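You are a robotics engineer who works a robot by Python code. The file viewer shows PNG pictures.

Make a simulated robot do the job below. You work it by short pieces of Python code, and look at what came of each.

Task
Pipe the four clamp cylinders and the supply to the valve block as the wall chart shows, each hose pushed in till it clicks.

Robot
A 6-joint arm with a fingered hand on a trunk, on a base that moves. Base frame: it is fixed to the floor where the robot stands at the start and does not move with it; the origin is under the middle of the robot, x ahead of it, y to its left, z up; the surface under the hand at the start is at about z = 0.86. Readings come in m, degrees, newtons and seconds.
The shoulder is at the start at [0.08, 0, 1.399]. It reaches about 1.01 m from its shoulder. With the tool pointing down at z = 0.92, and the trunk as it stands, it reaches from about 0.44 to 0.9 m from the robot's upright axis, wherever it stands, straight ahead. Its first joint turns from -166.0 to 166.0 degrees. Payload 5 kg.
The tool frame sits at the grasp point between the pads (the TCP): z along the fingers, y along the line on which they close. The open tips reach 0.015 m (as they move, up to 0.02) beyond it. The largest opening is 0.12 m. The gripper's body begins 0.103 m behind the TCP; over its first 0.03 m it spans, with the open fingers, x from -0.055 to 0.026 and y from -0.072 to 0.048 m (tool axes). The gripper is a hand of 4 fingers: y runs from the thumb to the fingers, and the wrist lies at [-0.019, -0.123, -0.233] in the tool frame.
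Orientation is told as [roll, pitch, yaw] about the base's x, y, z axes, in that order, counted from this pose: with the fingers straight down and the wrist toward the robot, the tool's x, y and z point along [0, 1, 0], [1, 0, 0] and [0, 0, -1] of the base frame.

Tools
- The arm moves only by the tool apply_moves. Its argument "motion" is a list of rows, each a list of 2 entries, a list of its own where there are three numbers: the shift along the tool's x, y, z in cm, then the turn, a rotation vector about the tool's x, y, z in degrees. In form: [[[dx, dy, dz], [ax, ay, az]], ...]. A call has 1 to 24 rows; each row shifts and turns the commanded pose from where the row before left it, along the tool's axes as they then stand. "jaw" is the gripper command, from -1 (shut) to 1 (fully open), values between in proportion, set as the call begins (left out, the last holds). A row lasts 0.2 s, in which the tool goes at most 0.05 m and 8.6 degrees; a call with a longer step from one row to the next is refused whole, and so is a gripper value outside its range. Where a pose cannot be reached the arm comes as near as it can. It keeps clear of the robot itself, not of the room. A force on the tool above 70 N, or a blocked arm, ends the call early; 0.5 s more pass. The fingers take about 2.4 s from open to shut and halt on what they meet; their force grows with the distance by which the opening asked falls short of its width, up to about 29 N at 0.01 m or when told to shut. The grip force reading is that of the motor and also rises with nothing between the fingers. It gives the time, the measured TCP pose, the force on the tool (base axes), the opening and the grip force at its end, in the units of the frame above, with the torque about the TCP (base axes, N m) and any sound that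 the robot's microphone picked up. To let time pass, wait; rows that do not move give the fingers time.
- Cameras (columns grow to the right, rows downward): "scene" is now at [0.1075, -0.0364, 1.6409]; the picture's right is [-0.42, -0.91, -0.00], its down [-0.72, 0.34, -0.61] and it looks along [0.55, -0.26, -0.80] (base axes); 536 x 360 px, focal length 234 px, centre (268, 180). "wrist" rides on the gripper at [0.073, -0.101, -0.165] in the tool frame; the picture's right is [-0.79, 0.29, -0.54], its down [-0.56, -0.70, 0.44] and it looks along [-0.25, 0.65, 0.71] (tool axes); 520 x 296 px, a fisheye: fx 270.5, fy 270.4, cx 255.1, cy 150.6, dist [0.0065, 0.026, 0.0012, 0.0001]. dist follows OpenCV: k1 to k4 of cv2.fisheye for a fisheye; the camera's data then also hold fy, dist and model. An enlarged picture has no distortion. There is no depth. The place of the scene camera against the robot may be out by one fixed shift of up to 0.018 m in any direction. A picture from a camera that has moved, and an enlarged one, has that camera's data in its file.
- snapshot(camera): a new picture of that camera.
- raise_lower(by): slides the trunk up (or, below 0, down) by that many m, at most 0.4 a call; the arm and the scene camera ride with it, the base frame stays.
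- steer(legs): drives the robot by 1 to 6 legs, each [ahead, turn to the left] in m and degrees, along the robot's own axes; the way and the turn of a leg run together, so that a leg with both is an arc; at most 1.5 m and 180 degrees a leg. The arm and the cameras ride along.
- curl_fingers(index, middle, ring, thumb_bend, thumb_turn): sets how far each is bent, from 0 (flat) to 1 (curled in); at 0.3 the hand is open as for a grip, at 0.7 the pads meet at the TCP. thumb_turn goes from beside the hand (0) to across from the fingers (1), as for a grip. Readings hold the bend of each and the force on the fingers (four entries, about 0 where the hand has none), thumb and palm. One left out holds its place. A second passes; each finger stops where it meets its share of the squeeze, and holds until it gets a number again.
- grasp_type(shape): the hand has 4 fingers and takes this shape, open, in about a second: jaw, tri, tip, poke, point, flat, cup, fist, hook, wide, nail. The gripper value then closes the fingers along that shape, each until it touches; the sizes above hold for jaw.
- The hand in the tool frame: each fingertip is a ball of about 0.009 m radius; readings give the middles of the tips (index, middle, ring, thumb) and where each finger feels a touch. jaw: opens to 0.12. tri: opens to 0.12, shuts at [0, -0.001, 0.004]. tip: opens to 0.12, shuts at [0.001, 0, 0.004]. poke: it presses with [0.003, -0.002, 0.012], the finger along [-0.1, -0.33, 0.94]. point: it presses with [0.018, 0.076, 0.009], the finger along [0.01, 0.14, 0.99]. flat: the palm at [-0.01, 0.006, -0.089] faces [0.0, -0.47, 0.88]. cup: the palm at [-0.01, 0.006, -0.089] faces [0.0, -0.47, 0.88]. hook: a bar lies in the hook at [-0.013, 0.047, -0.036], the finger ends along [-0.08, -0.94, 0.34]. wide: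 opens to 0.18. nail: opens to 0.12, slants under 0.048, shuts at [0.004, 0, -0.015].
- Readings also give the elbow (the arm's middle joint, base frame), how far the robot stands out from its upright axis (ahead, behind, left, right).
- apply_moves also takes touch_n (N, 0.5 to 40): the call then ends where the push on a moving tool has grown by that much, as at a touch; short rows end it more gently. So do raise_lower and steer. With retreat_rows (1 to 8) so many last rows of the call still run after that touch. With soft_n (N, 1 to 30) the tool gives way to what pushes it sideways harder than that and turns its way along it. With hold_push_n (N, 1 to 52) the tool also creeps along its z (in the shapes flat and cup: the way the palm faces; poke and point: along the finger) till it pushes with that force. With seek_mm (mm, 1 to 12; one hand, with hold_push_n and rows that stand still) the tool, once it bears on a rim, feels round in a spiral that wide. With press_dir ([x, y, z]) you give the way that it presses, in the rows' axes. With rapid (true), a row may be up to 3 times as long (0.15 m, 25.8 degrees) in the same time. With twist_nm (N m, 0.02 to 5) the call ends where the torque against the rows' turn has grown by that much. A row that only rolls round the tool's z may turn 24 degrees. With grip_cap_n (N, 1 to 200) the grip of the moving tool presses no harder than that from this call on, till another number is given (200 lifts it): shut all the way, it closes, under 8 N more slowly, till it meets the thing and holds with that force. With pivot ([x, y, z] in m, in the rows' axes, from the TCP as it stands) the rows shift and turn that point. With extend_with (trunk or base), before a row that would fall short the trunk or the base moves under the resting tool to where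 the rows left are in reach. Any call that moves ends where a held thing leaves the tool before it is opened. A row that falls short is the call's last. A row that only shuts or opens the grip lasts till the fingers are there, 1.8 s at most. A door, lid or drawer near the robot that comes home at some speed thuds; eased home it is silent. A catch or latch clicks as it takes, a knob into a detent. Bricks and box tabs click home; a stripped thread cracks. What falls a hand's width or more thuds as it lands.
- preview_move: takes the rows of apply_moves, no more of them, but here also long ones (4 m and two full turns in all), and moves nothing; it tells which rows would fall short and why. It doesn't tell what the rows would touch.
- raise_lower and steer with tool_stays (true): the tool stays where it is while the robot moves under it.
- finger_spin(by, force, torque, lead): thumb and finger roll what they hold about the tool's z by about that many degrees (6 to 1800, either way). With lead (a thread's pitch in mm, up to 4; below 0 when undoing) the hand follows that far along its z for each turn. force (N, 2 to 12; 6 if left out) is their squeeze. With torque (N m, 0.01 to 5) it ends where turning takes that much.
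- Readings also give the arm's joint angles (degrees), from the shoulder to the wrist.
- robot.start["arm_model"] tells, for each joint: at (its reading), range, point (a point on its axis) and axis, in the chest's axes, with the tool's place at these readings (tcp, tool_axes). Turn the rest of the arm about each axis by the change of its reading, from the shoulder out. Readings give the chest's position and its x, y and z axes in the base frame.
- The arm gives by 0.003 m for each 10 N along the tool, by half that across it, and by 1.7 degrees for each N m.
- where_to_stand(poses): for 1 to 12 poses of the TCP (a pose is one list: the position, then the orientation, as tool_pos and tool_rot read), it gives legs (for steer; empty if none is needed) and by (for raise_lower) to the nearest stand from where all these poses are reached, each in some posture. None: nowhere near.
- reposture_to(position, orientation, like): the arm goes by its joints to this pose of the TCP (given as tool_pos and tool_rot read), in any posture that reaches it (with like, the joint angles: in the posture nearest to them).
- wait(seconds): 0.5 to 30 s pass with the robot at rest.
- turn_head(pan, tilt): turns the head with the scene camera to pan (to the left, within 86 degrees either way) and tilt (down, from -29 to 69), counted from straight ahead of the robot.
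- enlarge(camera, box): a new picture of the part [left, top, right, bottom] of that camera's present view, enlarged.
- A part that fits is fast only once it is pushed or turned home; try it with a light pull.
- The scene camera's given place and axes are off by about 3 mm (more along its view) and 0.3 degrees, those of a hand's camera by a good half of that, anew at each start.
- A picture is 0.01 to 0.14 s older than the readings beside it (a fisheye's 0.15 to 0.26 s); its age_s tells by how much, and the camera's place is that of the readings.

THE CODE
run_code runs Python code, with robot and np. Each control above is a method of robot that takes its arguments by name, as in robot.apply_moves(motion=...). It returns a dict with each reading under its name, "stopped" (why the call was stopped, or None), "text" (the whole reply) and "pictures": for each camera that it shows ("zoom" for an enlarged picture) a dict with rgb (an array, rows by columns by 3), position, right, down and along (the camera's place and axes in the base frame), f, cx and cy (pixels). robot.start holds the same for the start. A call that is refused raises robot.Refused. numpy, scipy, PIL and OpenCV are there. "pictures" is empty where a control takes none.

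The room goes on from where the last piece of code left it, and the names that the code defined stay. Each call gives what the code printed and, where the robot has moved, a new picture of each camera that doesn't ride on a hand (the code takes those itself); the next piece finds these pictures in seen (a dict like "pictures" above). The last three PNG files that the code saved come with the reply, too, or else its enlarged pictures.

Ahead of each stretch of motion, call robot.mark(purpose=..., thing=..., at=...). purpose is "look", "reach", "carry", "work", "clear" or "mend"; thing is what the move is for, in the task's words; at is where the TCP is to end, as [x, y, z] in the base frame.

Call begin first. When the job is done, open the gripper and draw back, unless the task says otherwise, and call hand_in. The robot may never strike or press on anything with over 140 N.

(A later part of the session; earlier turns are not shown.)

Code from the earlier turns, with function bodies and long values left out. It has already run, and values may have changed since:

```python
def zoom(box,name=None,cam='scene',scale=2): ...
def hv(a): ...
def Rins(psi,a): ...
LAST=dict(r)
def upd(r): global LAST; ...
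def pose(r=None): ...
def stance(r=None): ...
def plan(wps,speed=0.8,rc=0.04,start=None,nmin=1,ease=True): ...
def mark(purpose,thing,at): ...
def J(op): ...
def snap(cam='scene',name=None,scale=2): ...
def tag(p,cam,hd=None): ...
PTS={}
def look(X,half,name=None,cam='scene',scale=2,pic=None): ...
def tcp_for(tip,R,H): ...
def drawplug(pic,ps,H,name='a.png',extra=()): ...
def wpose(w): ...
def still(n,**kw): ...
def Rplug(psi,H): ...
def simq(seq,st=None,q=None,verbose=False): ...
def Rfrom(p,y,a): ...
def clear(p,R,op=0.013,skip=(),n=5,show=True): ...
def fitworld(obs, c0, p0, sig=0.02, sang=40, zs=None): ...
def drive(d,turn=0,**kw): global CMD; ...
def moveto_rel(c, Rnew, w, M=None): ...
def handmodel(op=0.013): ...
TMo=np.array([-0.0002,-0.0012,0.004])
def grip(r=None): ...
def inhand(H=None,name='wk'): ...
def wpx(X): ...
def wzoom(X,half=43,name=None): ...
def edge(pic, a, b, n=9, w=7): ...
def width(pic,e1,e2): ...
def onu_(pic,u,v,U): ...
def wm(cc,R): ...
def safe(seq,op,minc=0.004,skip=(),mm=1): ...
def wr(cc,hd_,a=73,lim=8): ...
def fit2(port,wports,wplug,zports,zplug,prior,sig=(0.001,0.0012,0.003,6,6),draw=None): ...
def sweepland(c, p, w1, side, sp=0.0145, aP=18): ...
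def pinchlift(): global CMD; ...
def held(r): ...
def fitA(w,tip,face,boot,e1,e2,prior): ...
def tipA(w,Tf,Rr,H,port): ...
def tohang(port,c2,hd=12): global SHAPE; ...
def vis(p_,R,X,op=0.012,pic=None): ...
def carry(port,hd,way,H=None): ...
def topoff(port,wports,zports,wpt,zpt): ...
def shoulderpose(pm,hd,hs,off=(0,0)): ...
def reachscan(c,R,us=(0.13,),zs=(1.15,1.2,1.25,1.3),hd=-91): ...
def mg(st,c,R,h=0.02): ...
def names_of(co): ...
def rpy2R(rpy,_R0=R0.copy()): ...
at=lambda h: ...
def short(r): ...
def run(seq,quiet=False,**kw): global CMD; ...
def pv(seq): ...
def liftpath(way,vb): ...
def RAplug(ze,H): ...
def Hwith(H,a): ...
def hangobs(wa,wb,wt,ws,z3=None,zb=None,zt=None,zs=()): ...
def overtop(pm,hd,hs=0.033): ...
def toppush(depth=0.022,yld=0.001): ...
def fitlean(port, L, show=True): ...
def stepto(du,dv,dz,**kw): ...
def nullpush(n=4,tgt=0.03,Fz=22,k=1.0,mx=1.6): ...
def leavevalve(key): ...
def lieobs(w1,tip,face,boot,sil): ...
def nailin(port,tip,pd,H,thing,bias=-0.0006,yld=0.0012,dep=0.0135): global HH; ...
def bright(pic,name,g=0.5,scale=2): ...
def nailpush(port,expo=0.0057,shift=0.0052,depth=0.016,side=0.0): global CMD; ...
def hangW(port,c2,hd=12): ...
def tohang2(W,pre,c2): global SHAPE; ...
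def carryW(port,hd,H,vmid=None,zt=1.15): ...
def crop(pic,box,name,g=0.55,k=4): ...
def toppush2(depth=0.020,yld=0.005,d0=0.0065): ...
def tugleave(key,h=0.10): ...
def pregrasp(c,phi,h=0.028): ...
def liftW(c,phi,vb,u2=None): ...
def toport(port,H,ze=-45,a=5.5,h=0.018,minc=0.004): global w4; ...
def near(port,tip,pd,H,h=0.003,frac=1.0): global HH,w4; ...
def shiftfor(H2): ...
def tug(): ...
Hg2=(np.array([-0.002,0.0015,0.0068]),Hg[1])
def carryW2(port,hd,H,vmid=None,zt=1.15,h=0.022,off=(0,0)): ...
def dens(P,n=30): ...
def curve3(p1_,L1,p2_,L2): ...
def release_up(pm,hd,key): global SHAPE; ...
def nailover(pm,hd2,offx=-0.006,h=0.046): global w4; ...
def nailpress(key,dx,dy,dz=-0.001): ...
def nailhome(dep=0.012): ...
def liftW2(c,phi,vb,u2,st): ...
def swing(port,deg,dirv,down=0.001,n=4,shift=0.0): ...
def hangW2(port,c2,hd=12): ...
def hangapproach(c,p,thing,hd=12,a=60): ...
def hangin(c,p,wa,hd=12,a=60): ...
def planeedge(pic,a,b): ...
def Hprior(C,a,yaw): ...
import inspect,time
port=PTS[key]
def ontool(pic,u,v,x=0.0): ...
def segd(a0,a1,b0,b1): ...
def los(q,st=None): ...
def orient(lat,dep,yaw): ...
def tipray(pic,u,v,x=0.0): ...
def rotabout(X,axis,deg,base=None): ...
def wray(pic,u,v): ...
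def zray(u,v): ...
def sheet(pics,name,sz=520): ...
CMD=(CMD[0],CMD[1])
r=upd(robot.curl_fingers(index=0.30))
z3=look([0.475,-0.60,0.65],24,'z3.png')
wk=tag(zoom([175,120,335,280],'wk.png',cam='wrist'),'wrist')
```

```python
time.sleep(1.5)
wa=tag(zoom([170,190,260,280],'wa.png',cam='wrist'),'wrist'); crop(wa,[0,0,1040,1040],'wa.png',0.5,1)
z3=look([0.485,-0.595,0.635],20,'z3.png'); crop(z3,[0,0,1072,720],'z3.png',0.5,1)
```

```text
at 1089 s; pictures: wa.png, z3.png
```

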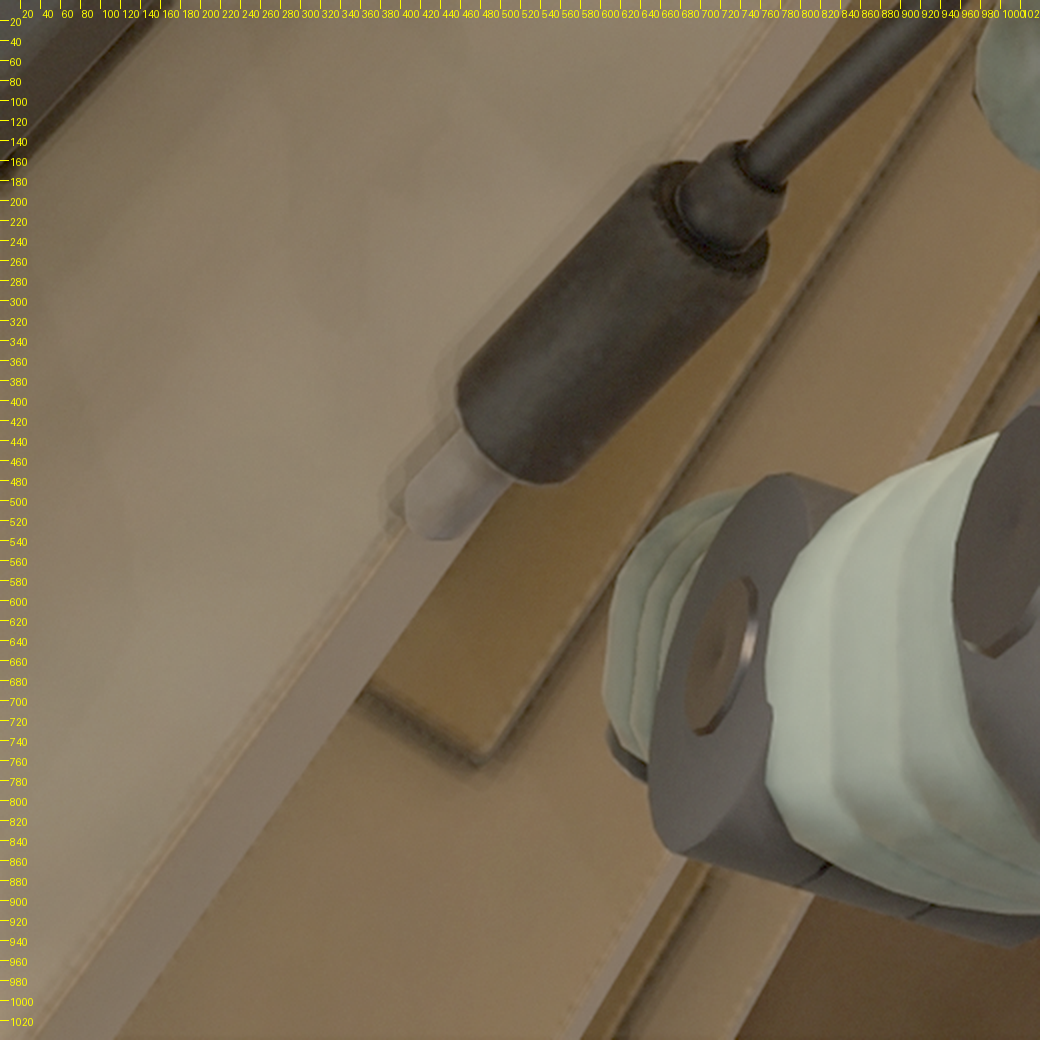

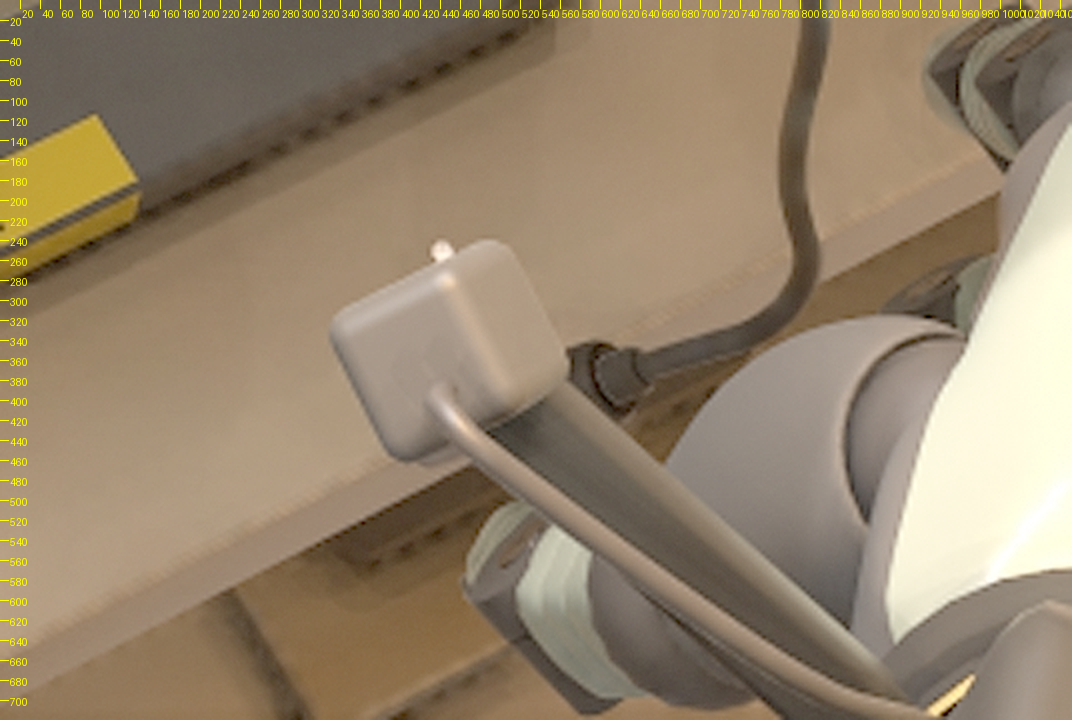

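```python
obs=[(wa,'pt',762,166,0.0),(wa,'pt',436,508,0.0465),(wa,'sil',560,266,0.0061),(wa,'sil',480,349,0.0061),(wa,'sil',690,359,0.0061),(wa,'sil',600,447,0.0061),(z3,'pt',641,371,0.0)]
c,p=fitworld(obs,np.array([0.485,-0.60,0.635]),[0.3,0.3,-0.9],zs=[(0.0465,0.607,0.005)])
print('tip',c+p*0.0285,'boot',c-p*0.018)
for hd_ in (12,25,40):
  for a in (66,75):
    Rg=Rfrom(p,hv(hd_-90),a); print(hd_,a,np.round(Rg[:,2],2),np.round(Rg[:,1],2)); clear(*wm(c-0.002*p,Rg),op=0.028)
    print(simq(plan([wm(c-0.002*p,Rg)],speed=0.3)))
P_,R_=pose(); print('tips',[np.round(P_+R_@np.array(t),3) for t in LAST['fingertips']])
```

```text
C [ 0.4812 -0.5921  0.6329] p [ 0.3389  0.4812 -0.8085] az 54.8 el -53.9 sd mm [1.  1.2 2.8] deg [1.1 0.3] maxres 1.1
tip [ 0.4909 -0.5784  0.6099] boot [ 0.4751 -0.6008  0.6475]
12 66 [ 0.66  0.51 -0.55] [ 0.37 -0.86 -0.35]
  clear: ['mtip-rack 6', 'itip-rack 20', 'middle-rack 22', 'index-rack 28', 'ttip-rack 34']
{'n': 15, 'margin': 46.5, 'err': 0.0, 'step': 3.6, 'elbowz': 9.0, 'wristz': 0.844, 'wall': 0.438, 'q': array([-20.3,   3. ,  81.3,  47.8, -65.3,  10.8])}
12 75 [ 0.55  0.51 -0.66] [ 0.37 -0.86 -0.35]
  clear: ['mtip-rack 8', 'itip-rack 18', 'middle-rack 24', 'index-rack 29', 'ttip-rack 34']
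{'n': 13, 'margin': 46.5, 'err': 0.0, 'step': 3.1, 'elbowz': 9.0, 'wristz': 0.845, 'wall': 0.45, 'q': array([-23.5,   3.7,  85.3,  37.9, -68.1,  14.5])}
25 66 [ 0.62  0.58 -0.52] [ 0.55 -0.8  -0.25]
  clear: ['mtip-rack 5', 'middle-rack 19', 'itip-rack 23', 'index-rack 30', 'ttip-rack 34']
{'n': 17, 'margin': 45.8, 'err': 0.0, 'step': 4.2, 'elbowz': 9.0, 'wristz': 0.844, 'wall': 0.41, 'q': array([-17.8,   7. ,  72.9,  56.9, -69.2,  -6.2])}
25 75 [ 0.53  0.56 -0.64] [ 0.55 -0.8  -0.25]
  clear: ['mtip-rack 6', 'middle-rack 21', 'itip-rack 21', 'index-rack 31', 'ttip-rack 34']
{'n': 14, 'margin': 45.3, 'err': 0.0, 'step': 4.1, 'elbowz': 9.0, 'wristz': 0.844, 'wall': 0.425, 'q': array([-20.7,   6.2,  79.1,  47.3, -69.7,  -2.4])}
40 66 [ 0.56  0.65 -0.5 ] [ 0.7  -0.7  -0.12]
  clear: ['mtip-rack 8', 'middle-rack 17', 'itip-rack 26', 'curled-rack 30', 'index-rack 33']
{'n': 19, 'margin': 40.4, 'err': 0.0, 'step': 4.7, 'elbowz': 9.0, 'wristz': 0.844, 'wall': 0.382, 'q': array([-16.2,  12.8,  61.6,  64.1, -74.6, -23.2])}
40 75 [ 0.49  0.6  -0.63] [ 0.7  -0.7  -0.12]
  clear: ['mtip-rack 8', 'middle-rack 20', 'itip-rack 25', 'curled-rack 34', 'index-rack 34']
{'n': 17, 'margin': 41.7, 'err': 0.0, 'step': 4.5, 'elbowz': 9.0, 'wristz': 0.844, 'wall': 0.4, 'q': array([-18.6,  10.2,  70.9,  55.6, -73.3, -19.5])}
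tips [array([ 0.484, -0.629,  0.643]), array([ 0.462, -0.628,  0.634]), array([ 0.404, -0.613,  0.697]), array([ 0.458, -0.57 ,  0.643])]
at 1089 s; pictures: none, as the robot has not moved
```

```python
def plugclear(seq,op,c,p,show=True):
    S,N=handmodel(op); pts=[(c+p*s_,0.0061) for s_ in np.linspace(-0.0125,0.014,8)]+[(c+p*0.024,0.003)]+[(c-p*s_,0.0025) for s_ in np.linspace(0.018,0.045,6)]+[(c-p*0.048+np.array([0.1,0,1])*h_,0.0025) for h_ in np.linspace(0.005,0.1,12)]
    out=[]
    for i,(P_,R_) in enumerate(seq):
        X=S[:,:3]@R_.T+P_
        d=np.array([np.linalg.norm(X-q,axis=1)-S[:,3]-rr for q,rr in pts]); j,k=np.unravel_index(d.argmin(),d.shape); out.append((round(d.min()*1000),N[k],j))
    print(out)
hg_,ag_=22,66
Rg=Rfrom(p,hv(hg_-90),ag_); cg=c-0.002*p
seq=plan([wm(cg-hv(hg_)*0.024-p*0.004,Rg)],speed=0.28); safe(seq,0.04,minc=0.004); plugclear(seq,0.05,c,p); plugclear(seq[-1:]+[wm(cg,Rg)],0.03,c,p)
```

```text
{'n': 17, 'margin': 43.7, 'err': 0.0, 'step': 4.2, 'elbowz': 9.0, 'wristz': 0.844, 'wall': 0.394, 'q': array([-14.7,   6.5,  74.9,  55.1, -71.3,  -4.3])}
  min clearance 22 mm mtip-rack at row 16 of 17
[(12, np.str_('index'), np.int64(15)), (13, np.str_('index'), np.int64(15)), (14, np.str_('index'), np.int64(15)), (15, np.str_('index'), np.int64(15)), (15, np.str_('index'), np.int64(14)), (16, np.str_('index'), np.int64(14)), (17, np.str_('index'), np.int64(14)), (17, np.str_('index'), np.int64(14)), (18, np.str_('index'), np.int64(14)), (19, np.str_('index'), np.int64(14)), (19, np.str_('itip'), np.int64(0)), (19, np.str_('itip'), np.int64(0)), (18, np.str_('itip'), np.int64(0)), (18, np.str_('itip'), np.int64(0)), (18, np.str_('itip'), np.int64(0)), (17, np.str_('itip'), np.int64(0)), (17, np.str_('itip'), np.int64(0))]
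[(9, np.str_('itip'), np.int64(0)), (6, np.str_('ttip'), np.int64(3))]
at 1089 s; pictures: none, as the robot has not moved
```

```python
pv(seq); mark('mend','free end of the black hose',cg)
r=run(seq,jaw=J(0.03)); grip(r); print(r['shape']); time.sleep(0.5)
obs0=obs
wa=tag(zoom([175,130,315,270],'wa.png',cam='wrist'),'wrist'); z3=look(c,20,'z3.png'); 
crop(wa,[0,0,1040,1040],'wa.png',0.55,1); crop(z3,[0,0,1072,720],'z3.png',0.55,1)
```

```text
every row is in reach
t 1092.8 p [ 0.4533 -0.6052  0.641 ] F [-0.5 -0.2 -0.4] grip 0.1 q [-14.5   6.2  75.5  54.9 -71.6  -3.9] stop: None []
  err mm [-1.8  2.   1.3] deg 0.22
  t 1092.8 open 31.3 ff 0.0 0.0 0.0 palm 0.0 grip 0.1 | [10.8 23.6  5.4] | [-10.1  24.    5.6] | [  0.  -25.1   3.7]  []
tri
at 1093 s; pictures: scene, wa.png, z3.png
```

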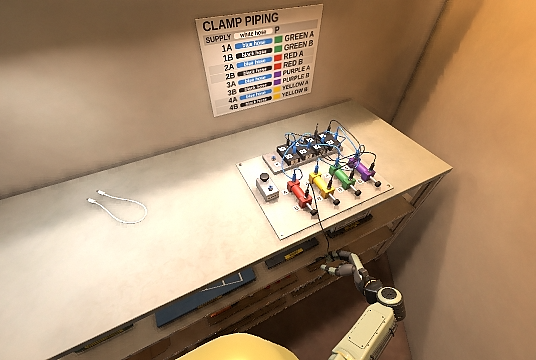

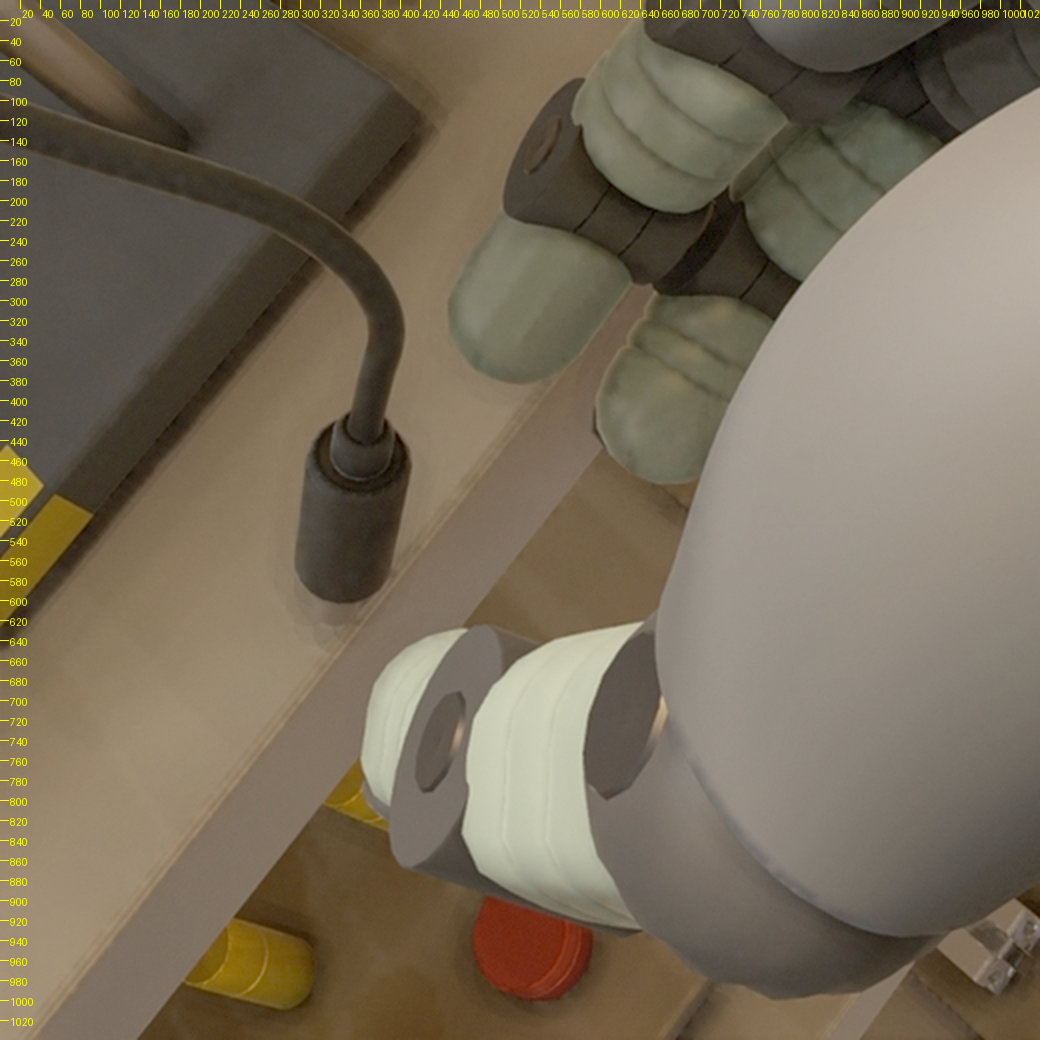

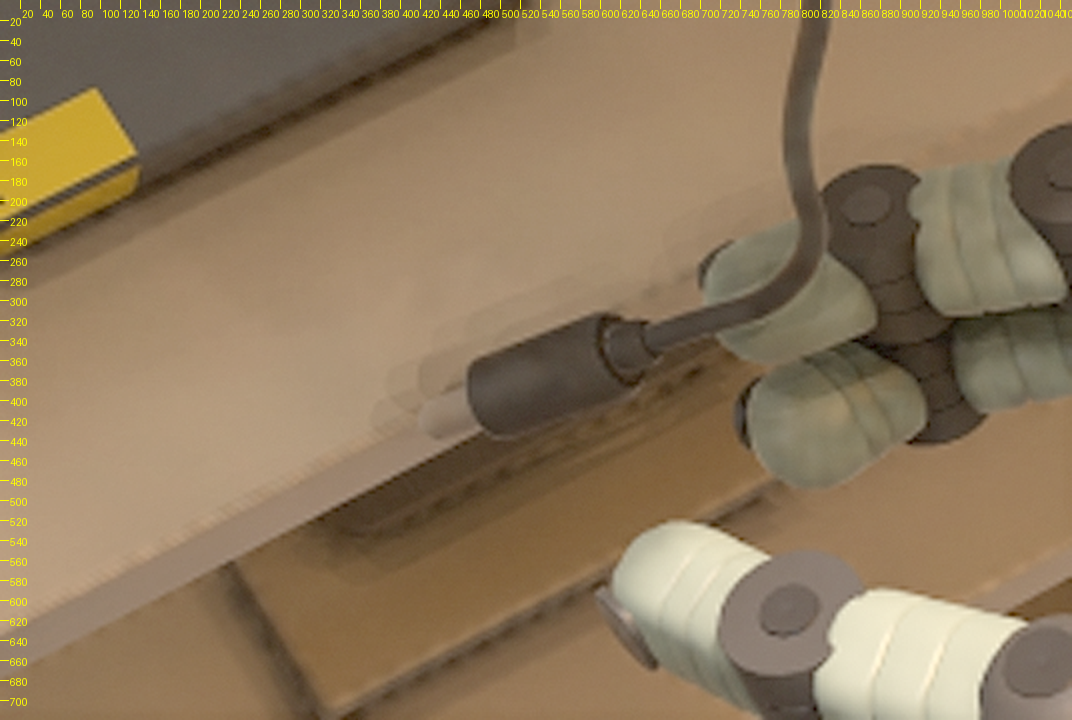

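```python
obs2=[(wa,'pt',366,428,0.0),(wa,'sil',303,490,0.0061),(wa,'sil',296,555,0.0061),(wa,'sil',406,490,0.0061),(wa,'sil',393,560,0.0061),
(z3,'pt',647,340,0.0),(z3,'pt',436,418,0.0465),(z3,'sil',540,334,0.0061),(z3,'sil',570,417,0.0061)]
c,p=fitworld(obs2+obs0[:6],c,p,zs=[(0.0465,0.607,0.004)])
Rg=Rfrom(p,hv(hg_-90),ag_); e_=np.cross(Rg[:,1],p); cg=c-0.002*p+e_*0.0012
tg=moveto_rel(cg,Rg,wa,TMo); print(tg[0]-CMD[0])
seq=plan([tg],speed=0.2); safe(seq,0.028,minc=0.003); plugclear(seq,0.03,c,p)
```

```text
C [ 0.4805 -0.5921  0.6355] p [ 0.3425  0.4675 -0.8149] az 53.8 el -54.6 sd mm [0.7 0.6 1.1] deg [0.4 0.3] maxres 2.6
[ 0.0258  0.0101 -0.0011]
{'n': 5, 'margin': 43.8, 'err': 0.0, 'step': 1.4, 'elbowz': 9.0, 'wristz': 0.782, 'wall': 0.398, 'q': array([-18.7,   5.6,  75.9,  54.9, -67.3,  -2.4])}
  min clearance 7 mm mtip-rack at row 4 of 5
[(6, np.str_('itip'), np.int64(0)), (6, np.str_('itip'), np.int64(0)), (7, np.str_('ttip'), np.int64(1)), (4, np.str_('ttip'), np.int64(2)), (4, np.str_('ttip'), np.int64(3))]
at 1093 s; pictures: none, as the robot has not moved
```

```python
r=run(seq+[seq[-1]]); time.sleep(0.3)
wk=inhand(); crop(wk,[0,0,1040,1040],'wk.png',0.55,1); z3=look(c,16,'z3.png'); crop(z3,[0,0,1072,720],'z3.png',0.55,1); grip(r)
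```

```text
t 1094.1 p [ 0.4789 -0.5952  0.6391] F [0.3 0.  1.1] grip 0.0 q [-18.5   5.1  76.5  54.6 -67.5  -2.2] stop: None []
  err mm [-2.   1.9  0.5] deg 0.26
  t 1094.1 open 31.3 ff 0.0 0.0 0.0 palm 0.1 grip 0.0 | [10.8 23.6  5.4] | [-10.1  24.    5.6] | [  0.  -25.1   3.7]  []
at 1094 s; pictures: scene, wk.png, z3.png
```

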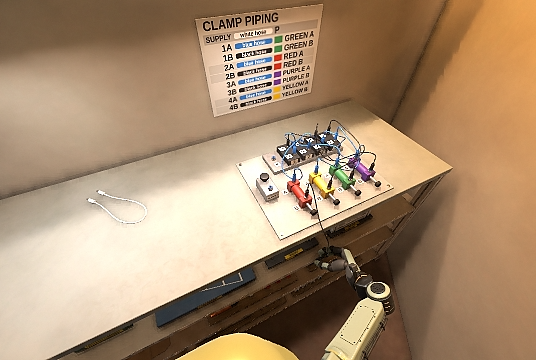

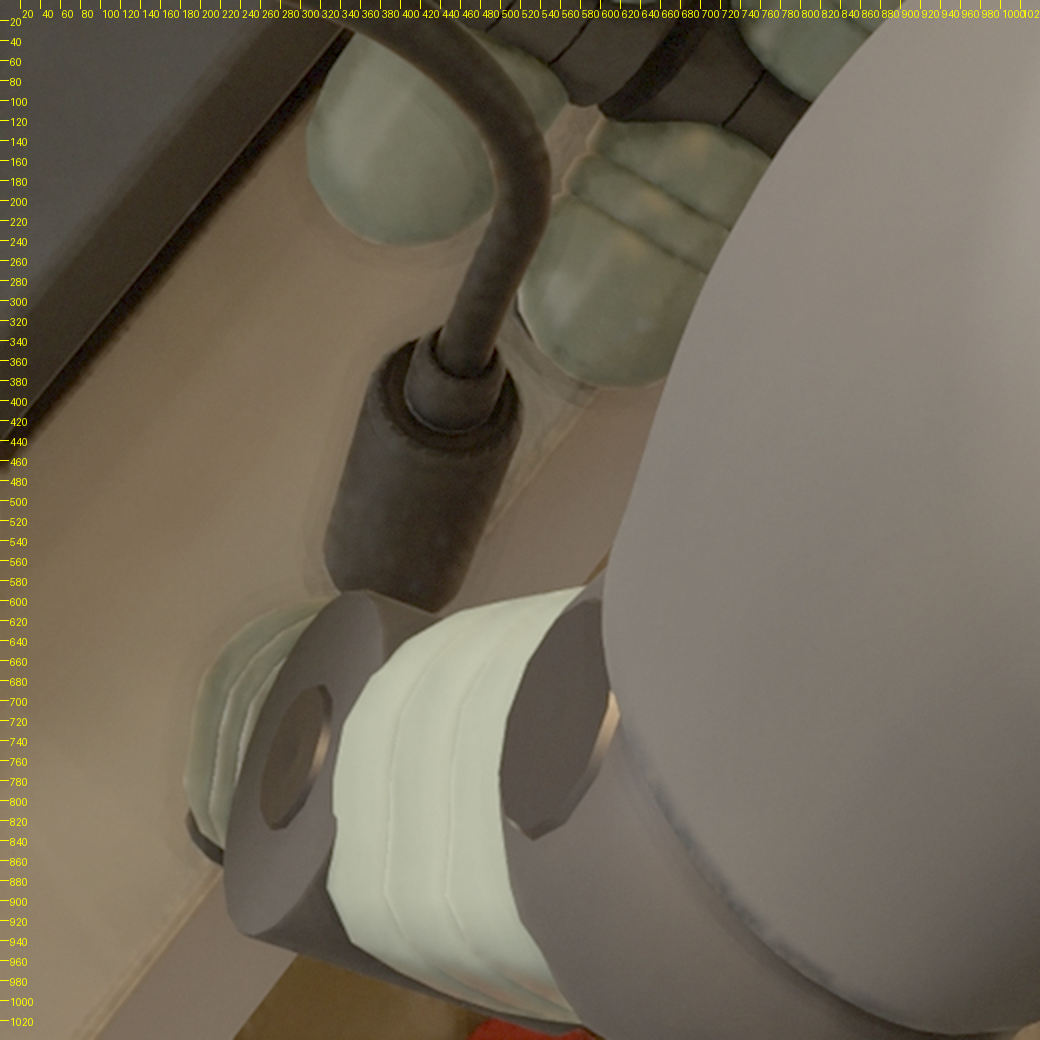

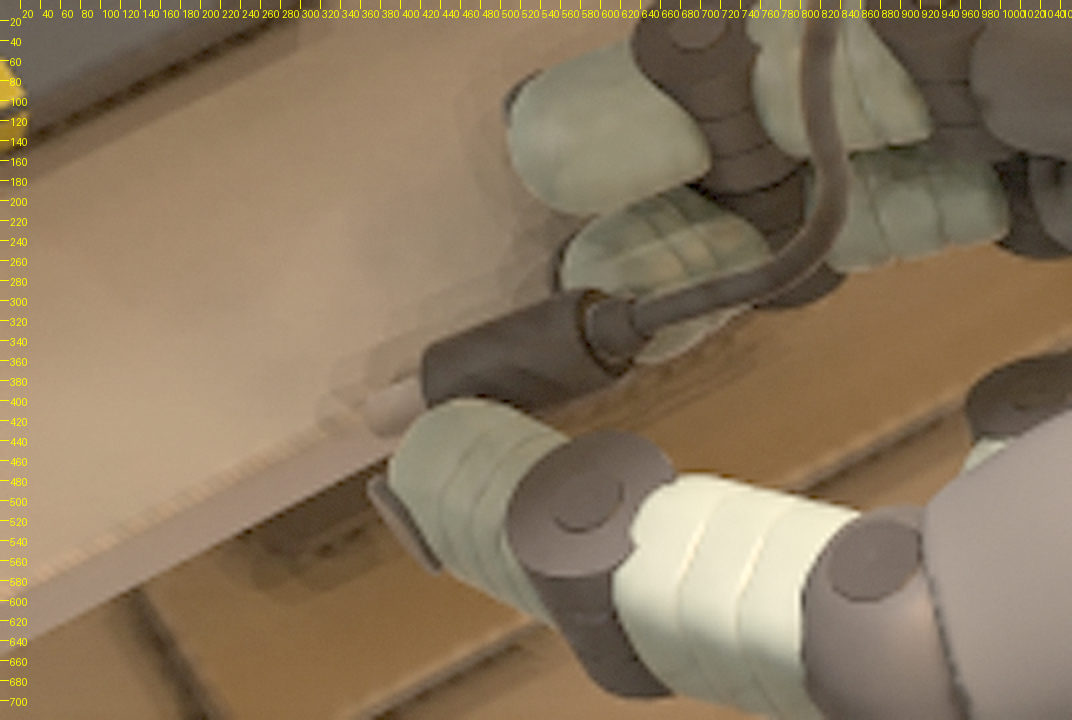

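```python
obs3=[(wk,'pt',467,353,0.0),(wk,'sil',353,440,0.0061),(wk,'sil',330,520,0.0061),(wk,'sil',503,480,0.0061),(wk,'sil',472,555,0.0061),(z3,'pt',637,320,0.0),(z3,'pt',380,412,0.0465),(z3,'sil',500,315,0.0061),(z3,'sil',580,393,0.0061)]
c3,p3=fitworld(obs3+obs2[:5]+obs0[:6],c,p,zs=[(0.0465,0.607,0.004)])
P_,R_=wpose(wk); print('C tool mm',np.round(R_.T@(c3-P_)*1000,1),'p',np.round(R_.T@p3,3))
c4,p4=fitworld(obs3,c,p)
print('C tool mm',np.round(R_.T@(c4-P_)*1000,1),'p',np.round(R_.T@p4,3))
```

```text
C [ 0.4812 -0.592   0.6357] p [ 0.3452  0.471  -0.8118] az 53.8 el -54.3 sd mm [0.6 0.5 1. ] deg [0.4 0.3] maxres 2.3
C tool mm [-1.4 -1.6  3.4] p [-0.402 -0.005  0.916]
C [ 0.4796 -0.5922  0.6391] p [ 0.3644  0.4427 -0.8193] az 50.5 el -55.0 sd mm [1.  0.7 1.8] deg [0.8 0.5] maxres 1.5
C tool mm [ 0.4 -3.1  0.5] p [-0.4    0.03   0.916]
at 1094 s; pictures: none, as the robot has not moved
```

```python
Rq=CMD[1]; tg=(CMD[0]-p*0.002-Rq[:,1]*0.0012,Rq)
r=run([tg]*4,jaw=J(0.0032),grip_cap_n=7); grip(r); r=still(3); grip(r); time.sleep(0.2)
wk=inhand(); crop(wk,[0,0,1040,1040],'wk.png',0.55,1); z3=look(c,16,'z3.png'); crop(z3,[0,0,1072,720],'z3.png',0.55,1); print(r['bend'])
```

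```text
t 1095.4 p [ 0.4781 -0.596   0.6415] F [ 0.6 -0.4  0.4] grip 5.0 q [-18.4   5.   77.1  54.5 -67.7  -1.9] stop: None []
  err mm [-1.6  1.1  0.9] deg 0.29
  t 1095.4 open 5.6 ff 0.3 0.6 0.9 palm 0.0 grip 5.0 | [10.3 10.8  4.9] | [-10.8  11.6   4.8] d [ 3.5 -7.5  2.2] | [  1.2 -13.9   4.5] d [-2.5  8.9 -1. ]  []
  t 1096.5 open 6.3 ff 2.0 3.3 4.7 palm 0.1 grip 6.2 | [10.8  8.4  3.6] d [-5.1 -4.4 -1.3] | [-11.7   9.9   4. ] d [ 5.8 -5.9  1.4] | [  0.6 -12.3   3. ] d [-1.7  7.9 -0.2]  []
[0.7, 0.7, 1.0, 0.67, 1.0]
at 1097 s; pictures: scene, wk.png, z3.png
```

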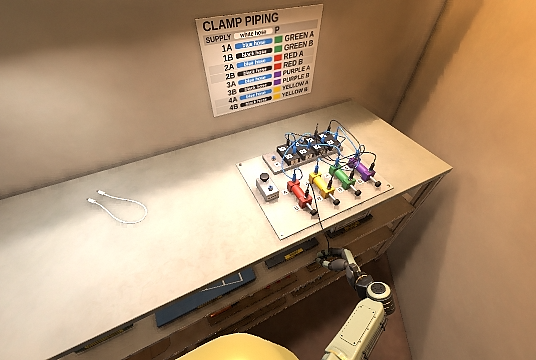

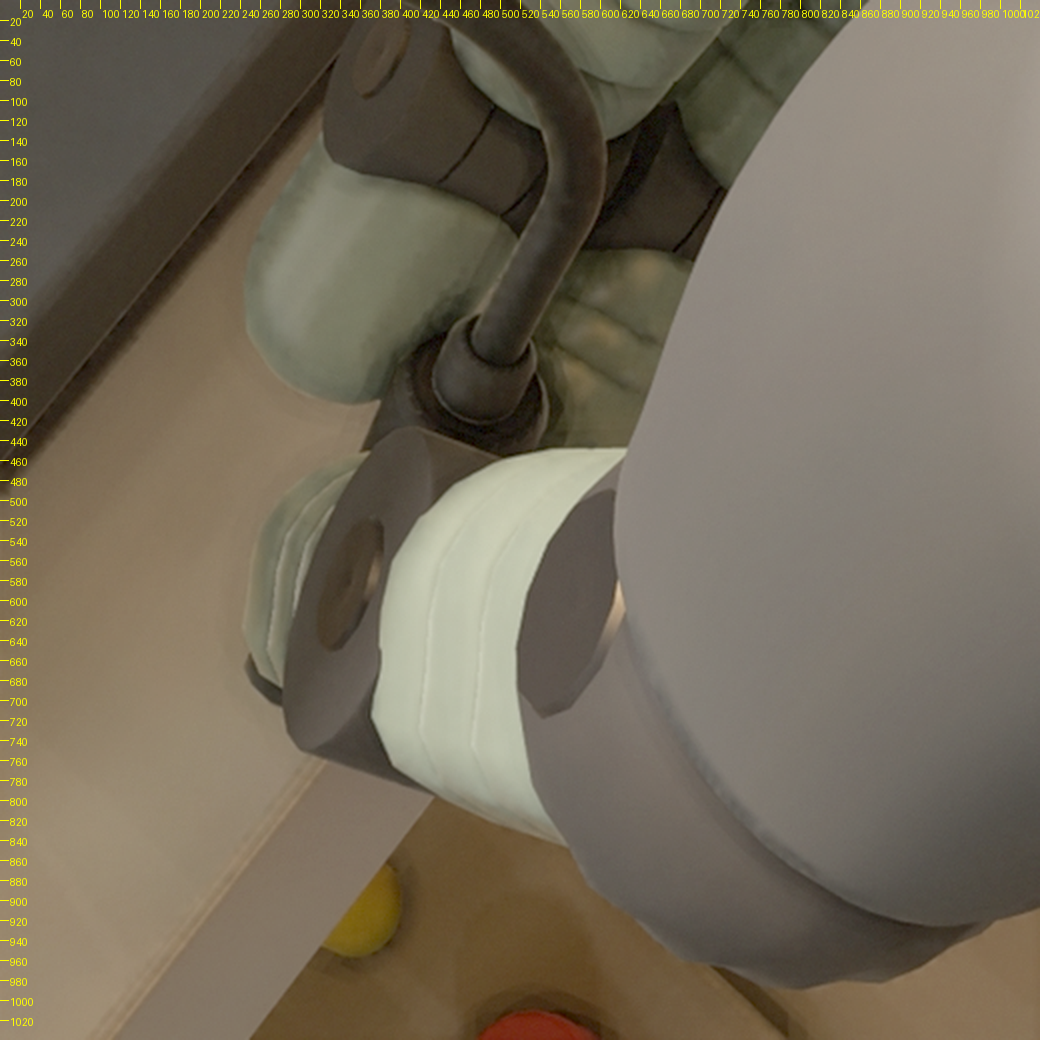

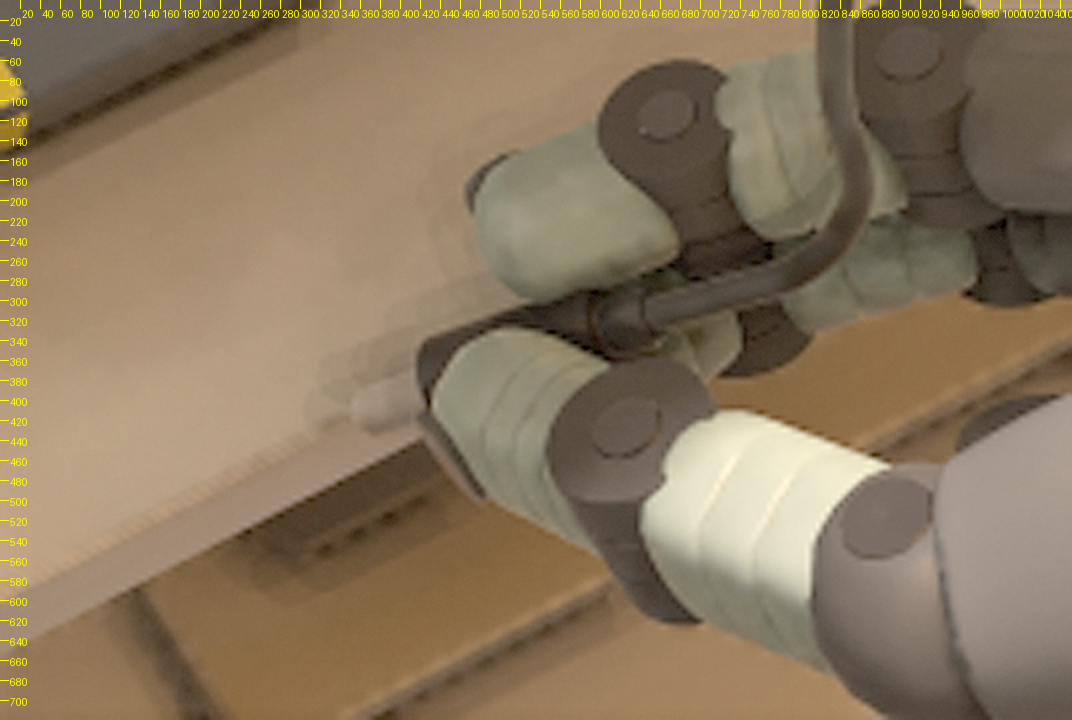

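```python
P0,R0_=CMD
W=[(P0+np.array([-0.012,-0.004,0.018]),R0_),wm([0.42,-0.625,0.71],Rins(28,60)),wr([0.40,-0.64,0.81],25,64),wr([0.43,-0.64,1.05],46,72),wr([0.55,-0.60,1.16],80,74),wr([0.65,-0.535,1.17],98,75)]
seq=plan(W,speed=0.8,rc=0.04); safe(seq[2:],0.013,minc=0.004); print(len(seq)); pv(seq)
mark('carry','free end of the black hose to 2B',port+[0,0,0.04])
r=run(seq); grip(r); time.sleep(0.2)
wk=inhand(); crop(wk,[0,0,1040,1040],'wk.png',0.55,1); z3=look(pose()[0],20,'z3.png')
```

```text
{'n': 21, 'margin': 7.3, 'err': 0.0, 'step': 14.9, 'elbowz': 1.267, 'wristz': 1.329, 'wall': 0.422, 'q': array([ -40.9,   48.3,  110. ,   55. , -107.2,   -5. ])}
  min clearance 60 mm itip-table at row 7 of 21
23
every row is in reach
t 1101.7 p [ 0.6499 -0.5346  1.174 ] F [-0.5 -0.   0.6] grip 1.3 q [ -41.    48.2  110.2   54.8 -107.3   -5.1] stop: None []
  err mm [ 0.3  1.2 -0.1] deg 0.15
  t 1101.7 open 3.3 ff 0.7 1.2 1.3 palm 0.0 grip 1.3 | [11.3  7.3  4. ] d [-5.3 -2.8 -1. ] | [-12.    9.2   5.1] d [ 6.4 -5.2  1.5] | [ -0.3 -13.8   3.1] d [1.3 8.6 1.2]  []
at 1102 s; pictures: scene, wk.png, z3.png
```

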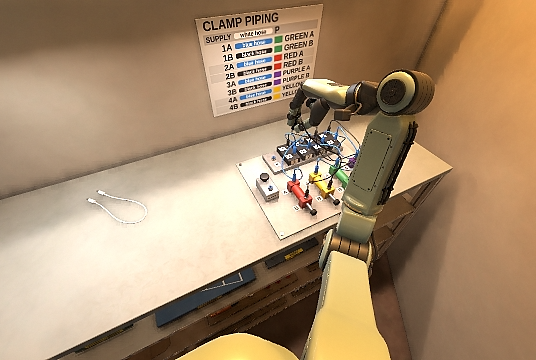

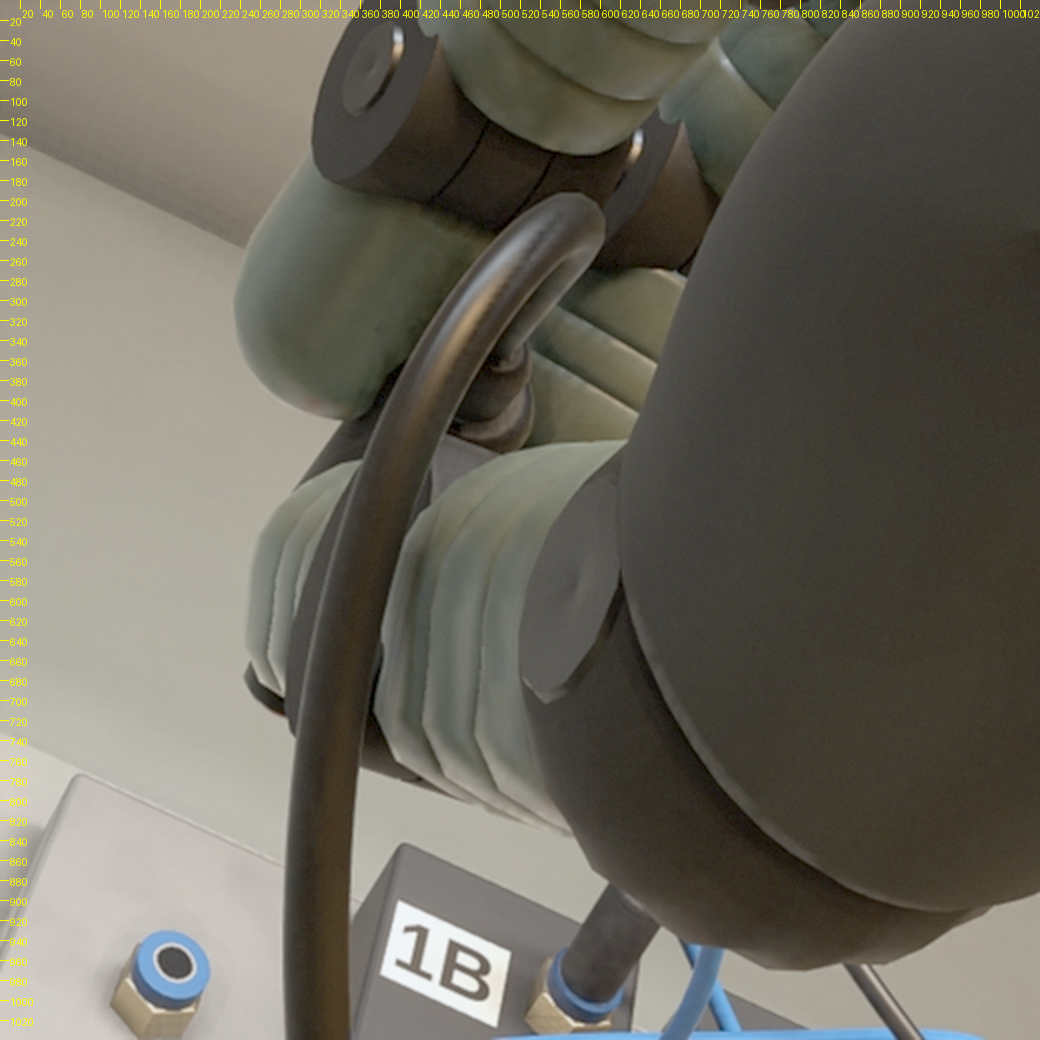

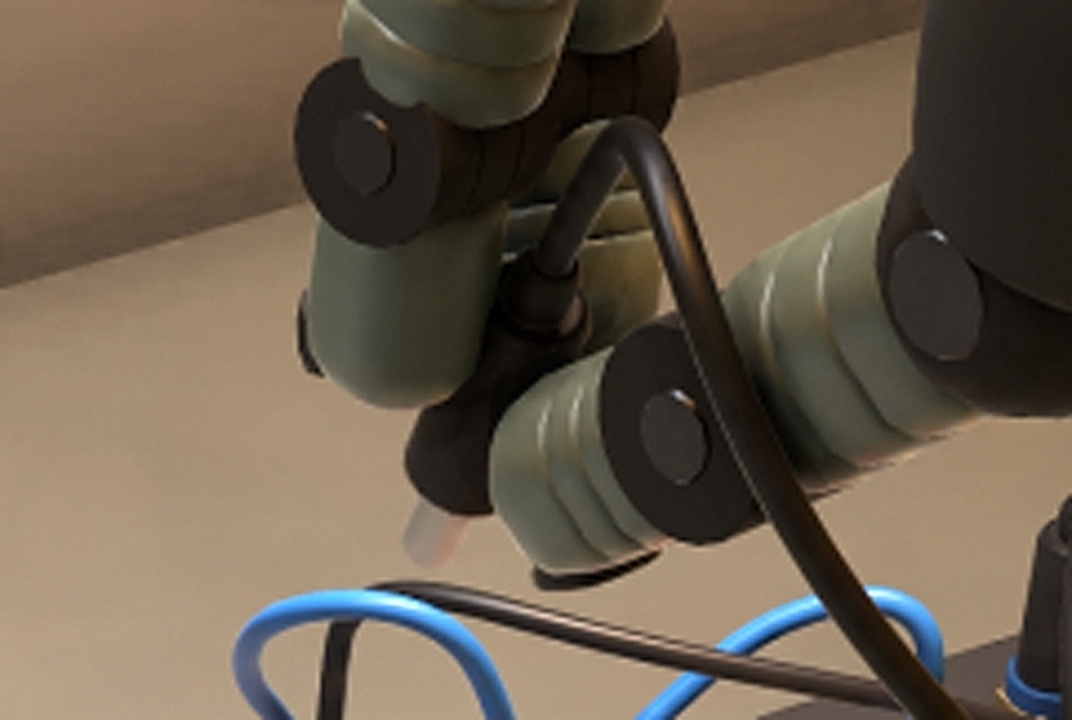

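```python
P_,R_=wpose(wk)
obs4=[(wk,'pt',495,350,0.0),(wk,'sil',330,445,0.0061),(wk,'sil',305,477,0.0061),(wk,'sil',533,420,0.0061),(z3,'pt',553,262,0.0),(z3,'pt',430,543,0.0465),(z3,'sil',415,425,0.0061),(z3,'sil',585,342,0.0061)]
c4,p4=fitworld(obs4,P_+R_@Hg2[0],R_@Hg2[1],sig=0.003,sang=15)
Ct,pt_=R_.T@(c4-P_),R_.T@p4; print('C tool mm',np.round(Ct*1000,1),'p',np.round(pt_,3),'a %.1f yaw %.1f'%(np.degrees(np.arctan2(pt_[2],-pt_[0])),np.degrees(np.arcsin(pt_[1]))))
drawplug(wk,(P_,R_),(Ct,pt_),'wko.png')
```

```text
C [ 0.6544 -0.5346  1.1675] p [ 0.362   0.0103 -0.9321] az 1.6 el -68.8 sd mm [1.6 0.8 1.3] deg [0.5 0.8] maxres 1.6
C tool mm [-0.5  1.9  6.3] p [-0.241 -0.028  0.97 ] a 76.1 yaw -1.6
at 1102 s; pictures: wko.png
```

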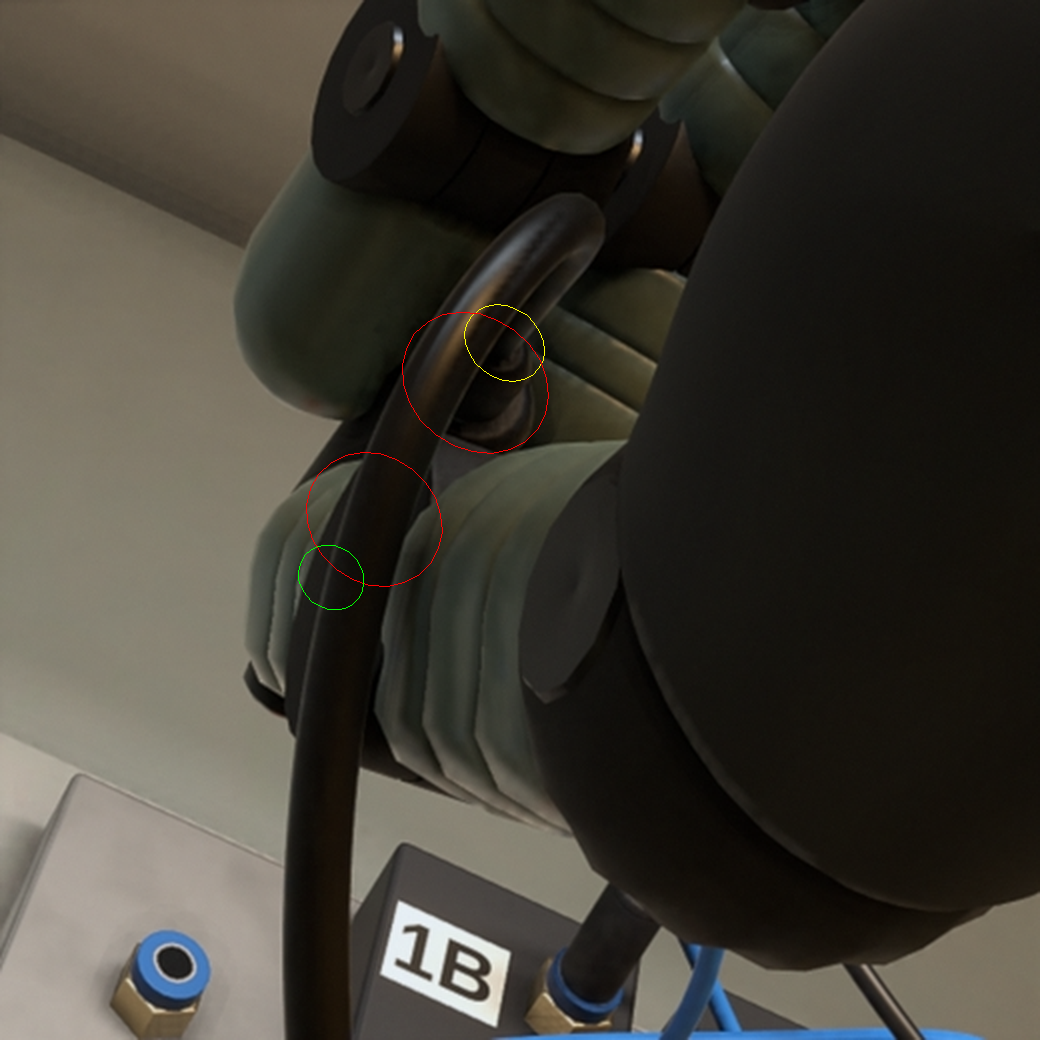

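```python
H3=(np.array([0.0,0.0015,0.0066]),pt_)
vb=stance()[1]; drive(vb-(port[1]+0.305)); grip()
Rq=Rplug(115,H3)
W=[wr([port[0]-0.04,port[1]-0.005,1.12],111,76),(tcp_for(port+[0,0,0.06],Rq,H3),Rq),(tcp_for(port+[0,0,0.012],Rq,H3),Rq)]
seq=plan(W,speed=0.7,rc=0.04); safe(seq,0.013,minc=0.004); pv(seq)
r=run(seq); grip(r); time.sleep(0.3)
w4=tag(snap('wrist'),'wrist'); z3=look(port+[0,0,0.02],16,'z3.png'); crop(z3,[0,0,1072,720],'z3.png',0.6,1)
wk=inhand(); crop(wk,[0,0,1040,1040],'wk.png',0.55,1)
w3=wzoom(PTS['1A'],25); w2=wzoom(PTS['P'],25); w5=wzoom(PTS['3B'],25); sheet([w3,w2,w5],'sh.png')
```

```text
stance [  0.129  -0.404 -90.704   1.27 ] None t 1104.5
  t 1104.5 open 1.4 ff 0.5 0.9 1.0 palm 0.0 grip 0.8 | [11.9  6.8  5.3] d [-5.8 -1.8 -2.8] | [-12.    9.2   5.1] d [ 7.4 -5.5  2.2] | [  0.4 -14.2   4.8] d [-0.2  9.4 -0.4]  []
{'n': 12, 'margin': 5.2, 'err': 0.0, 'step': 10.1, 'elbowz': 1.105, 'wristz': 1.342, 'wall': 0.337, 'q': array([-61.8,  64.4,  42.6,  38.1, -91.1, -43.1])}
  min clearance 21 mm ttip-2Aplug at row 11 of 12
every row is in reach
t 1107.4 p [ 0.8442 -0.7073  0.9722] F [ 0.4 -0.8 -0.2] grip 0.8 q [-61.9  64.3  42.8  38.  -91.2 -42.9] stop: None []
  err mm [-0.3  2.  -0.7] deg 0.24
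  t 1107.4 open 1.0 ff 0.7 0.7 0.7 palm 0.0 grip 0.8 | [11.9  6.8  5.3] d [-5.6 -2.6 -1.6] | [-12.    9.1   4.8] d [ 6.9 -4.8  0.5] | [  0.2 -13.4   2.5] d [ 0.6 10.2  0.5]  []
at 1107 s; pictures: scene, z3.png, wk.png, sh.png
```

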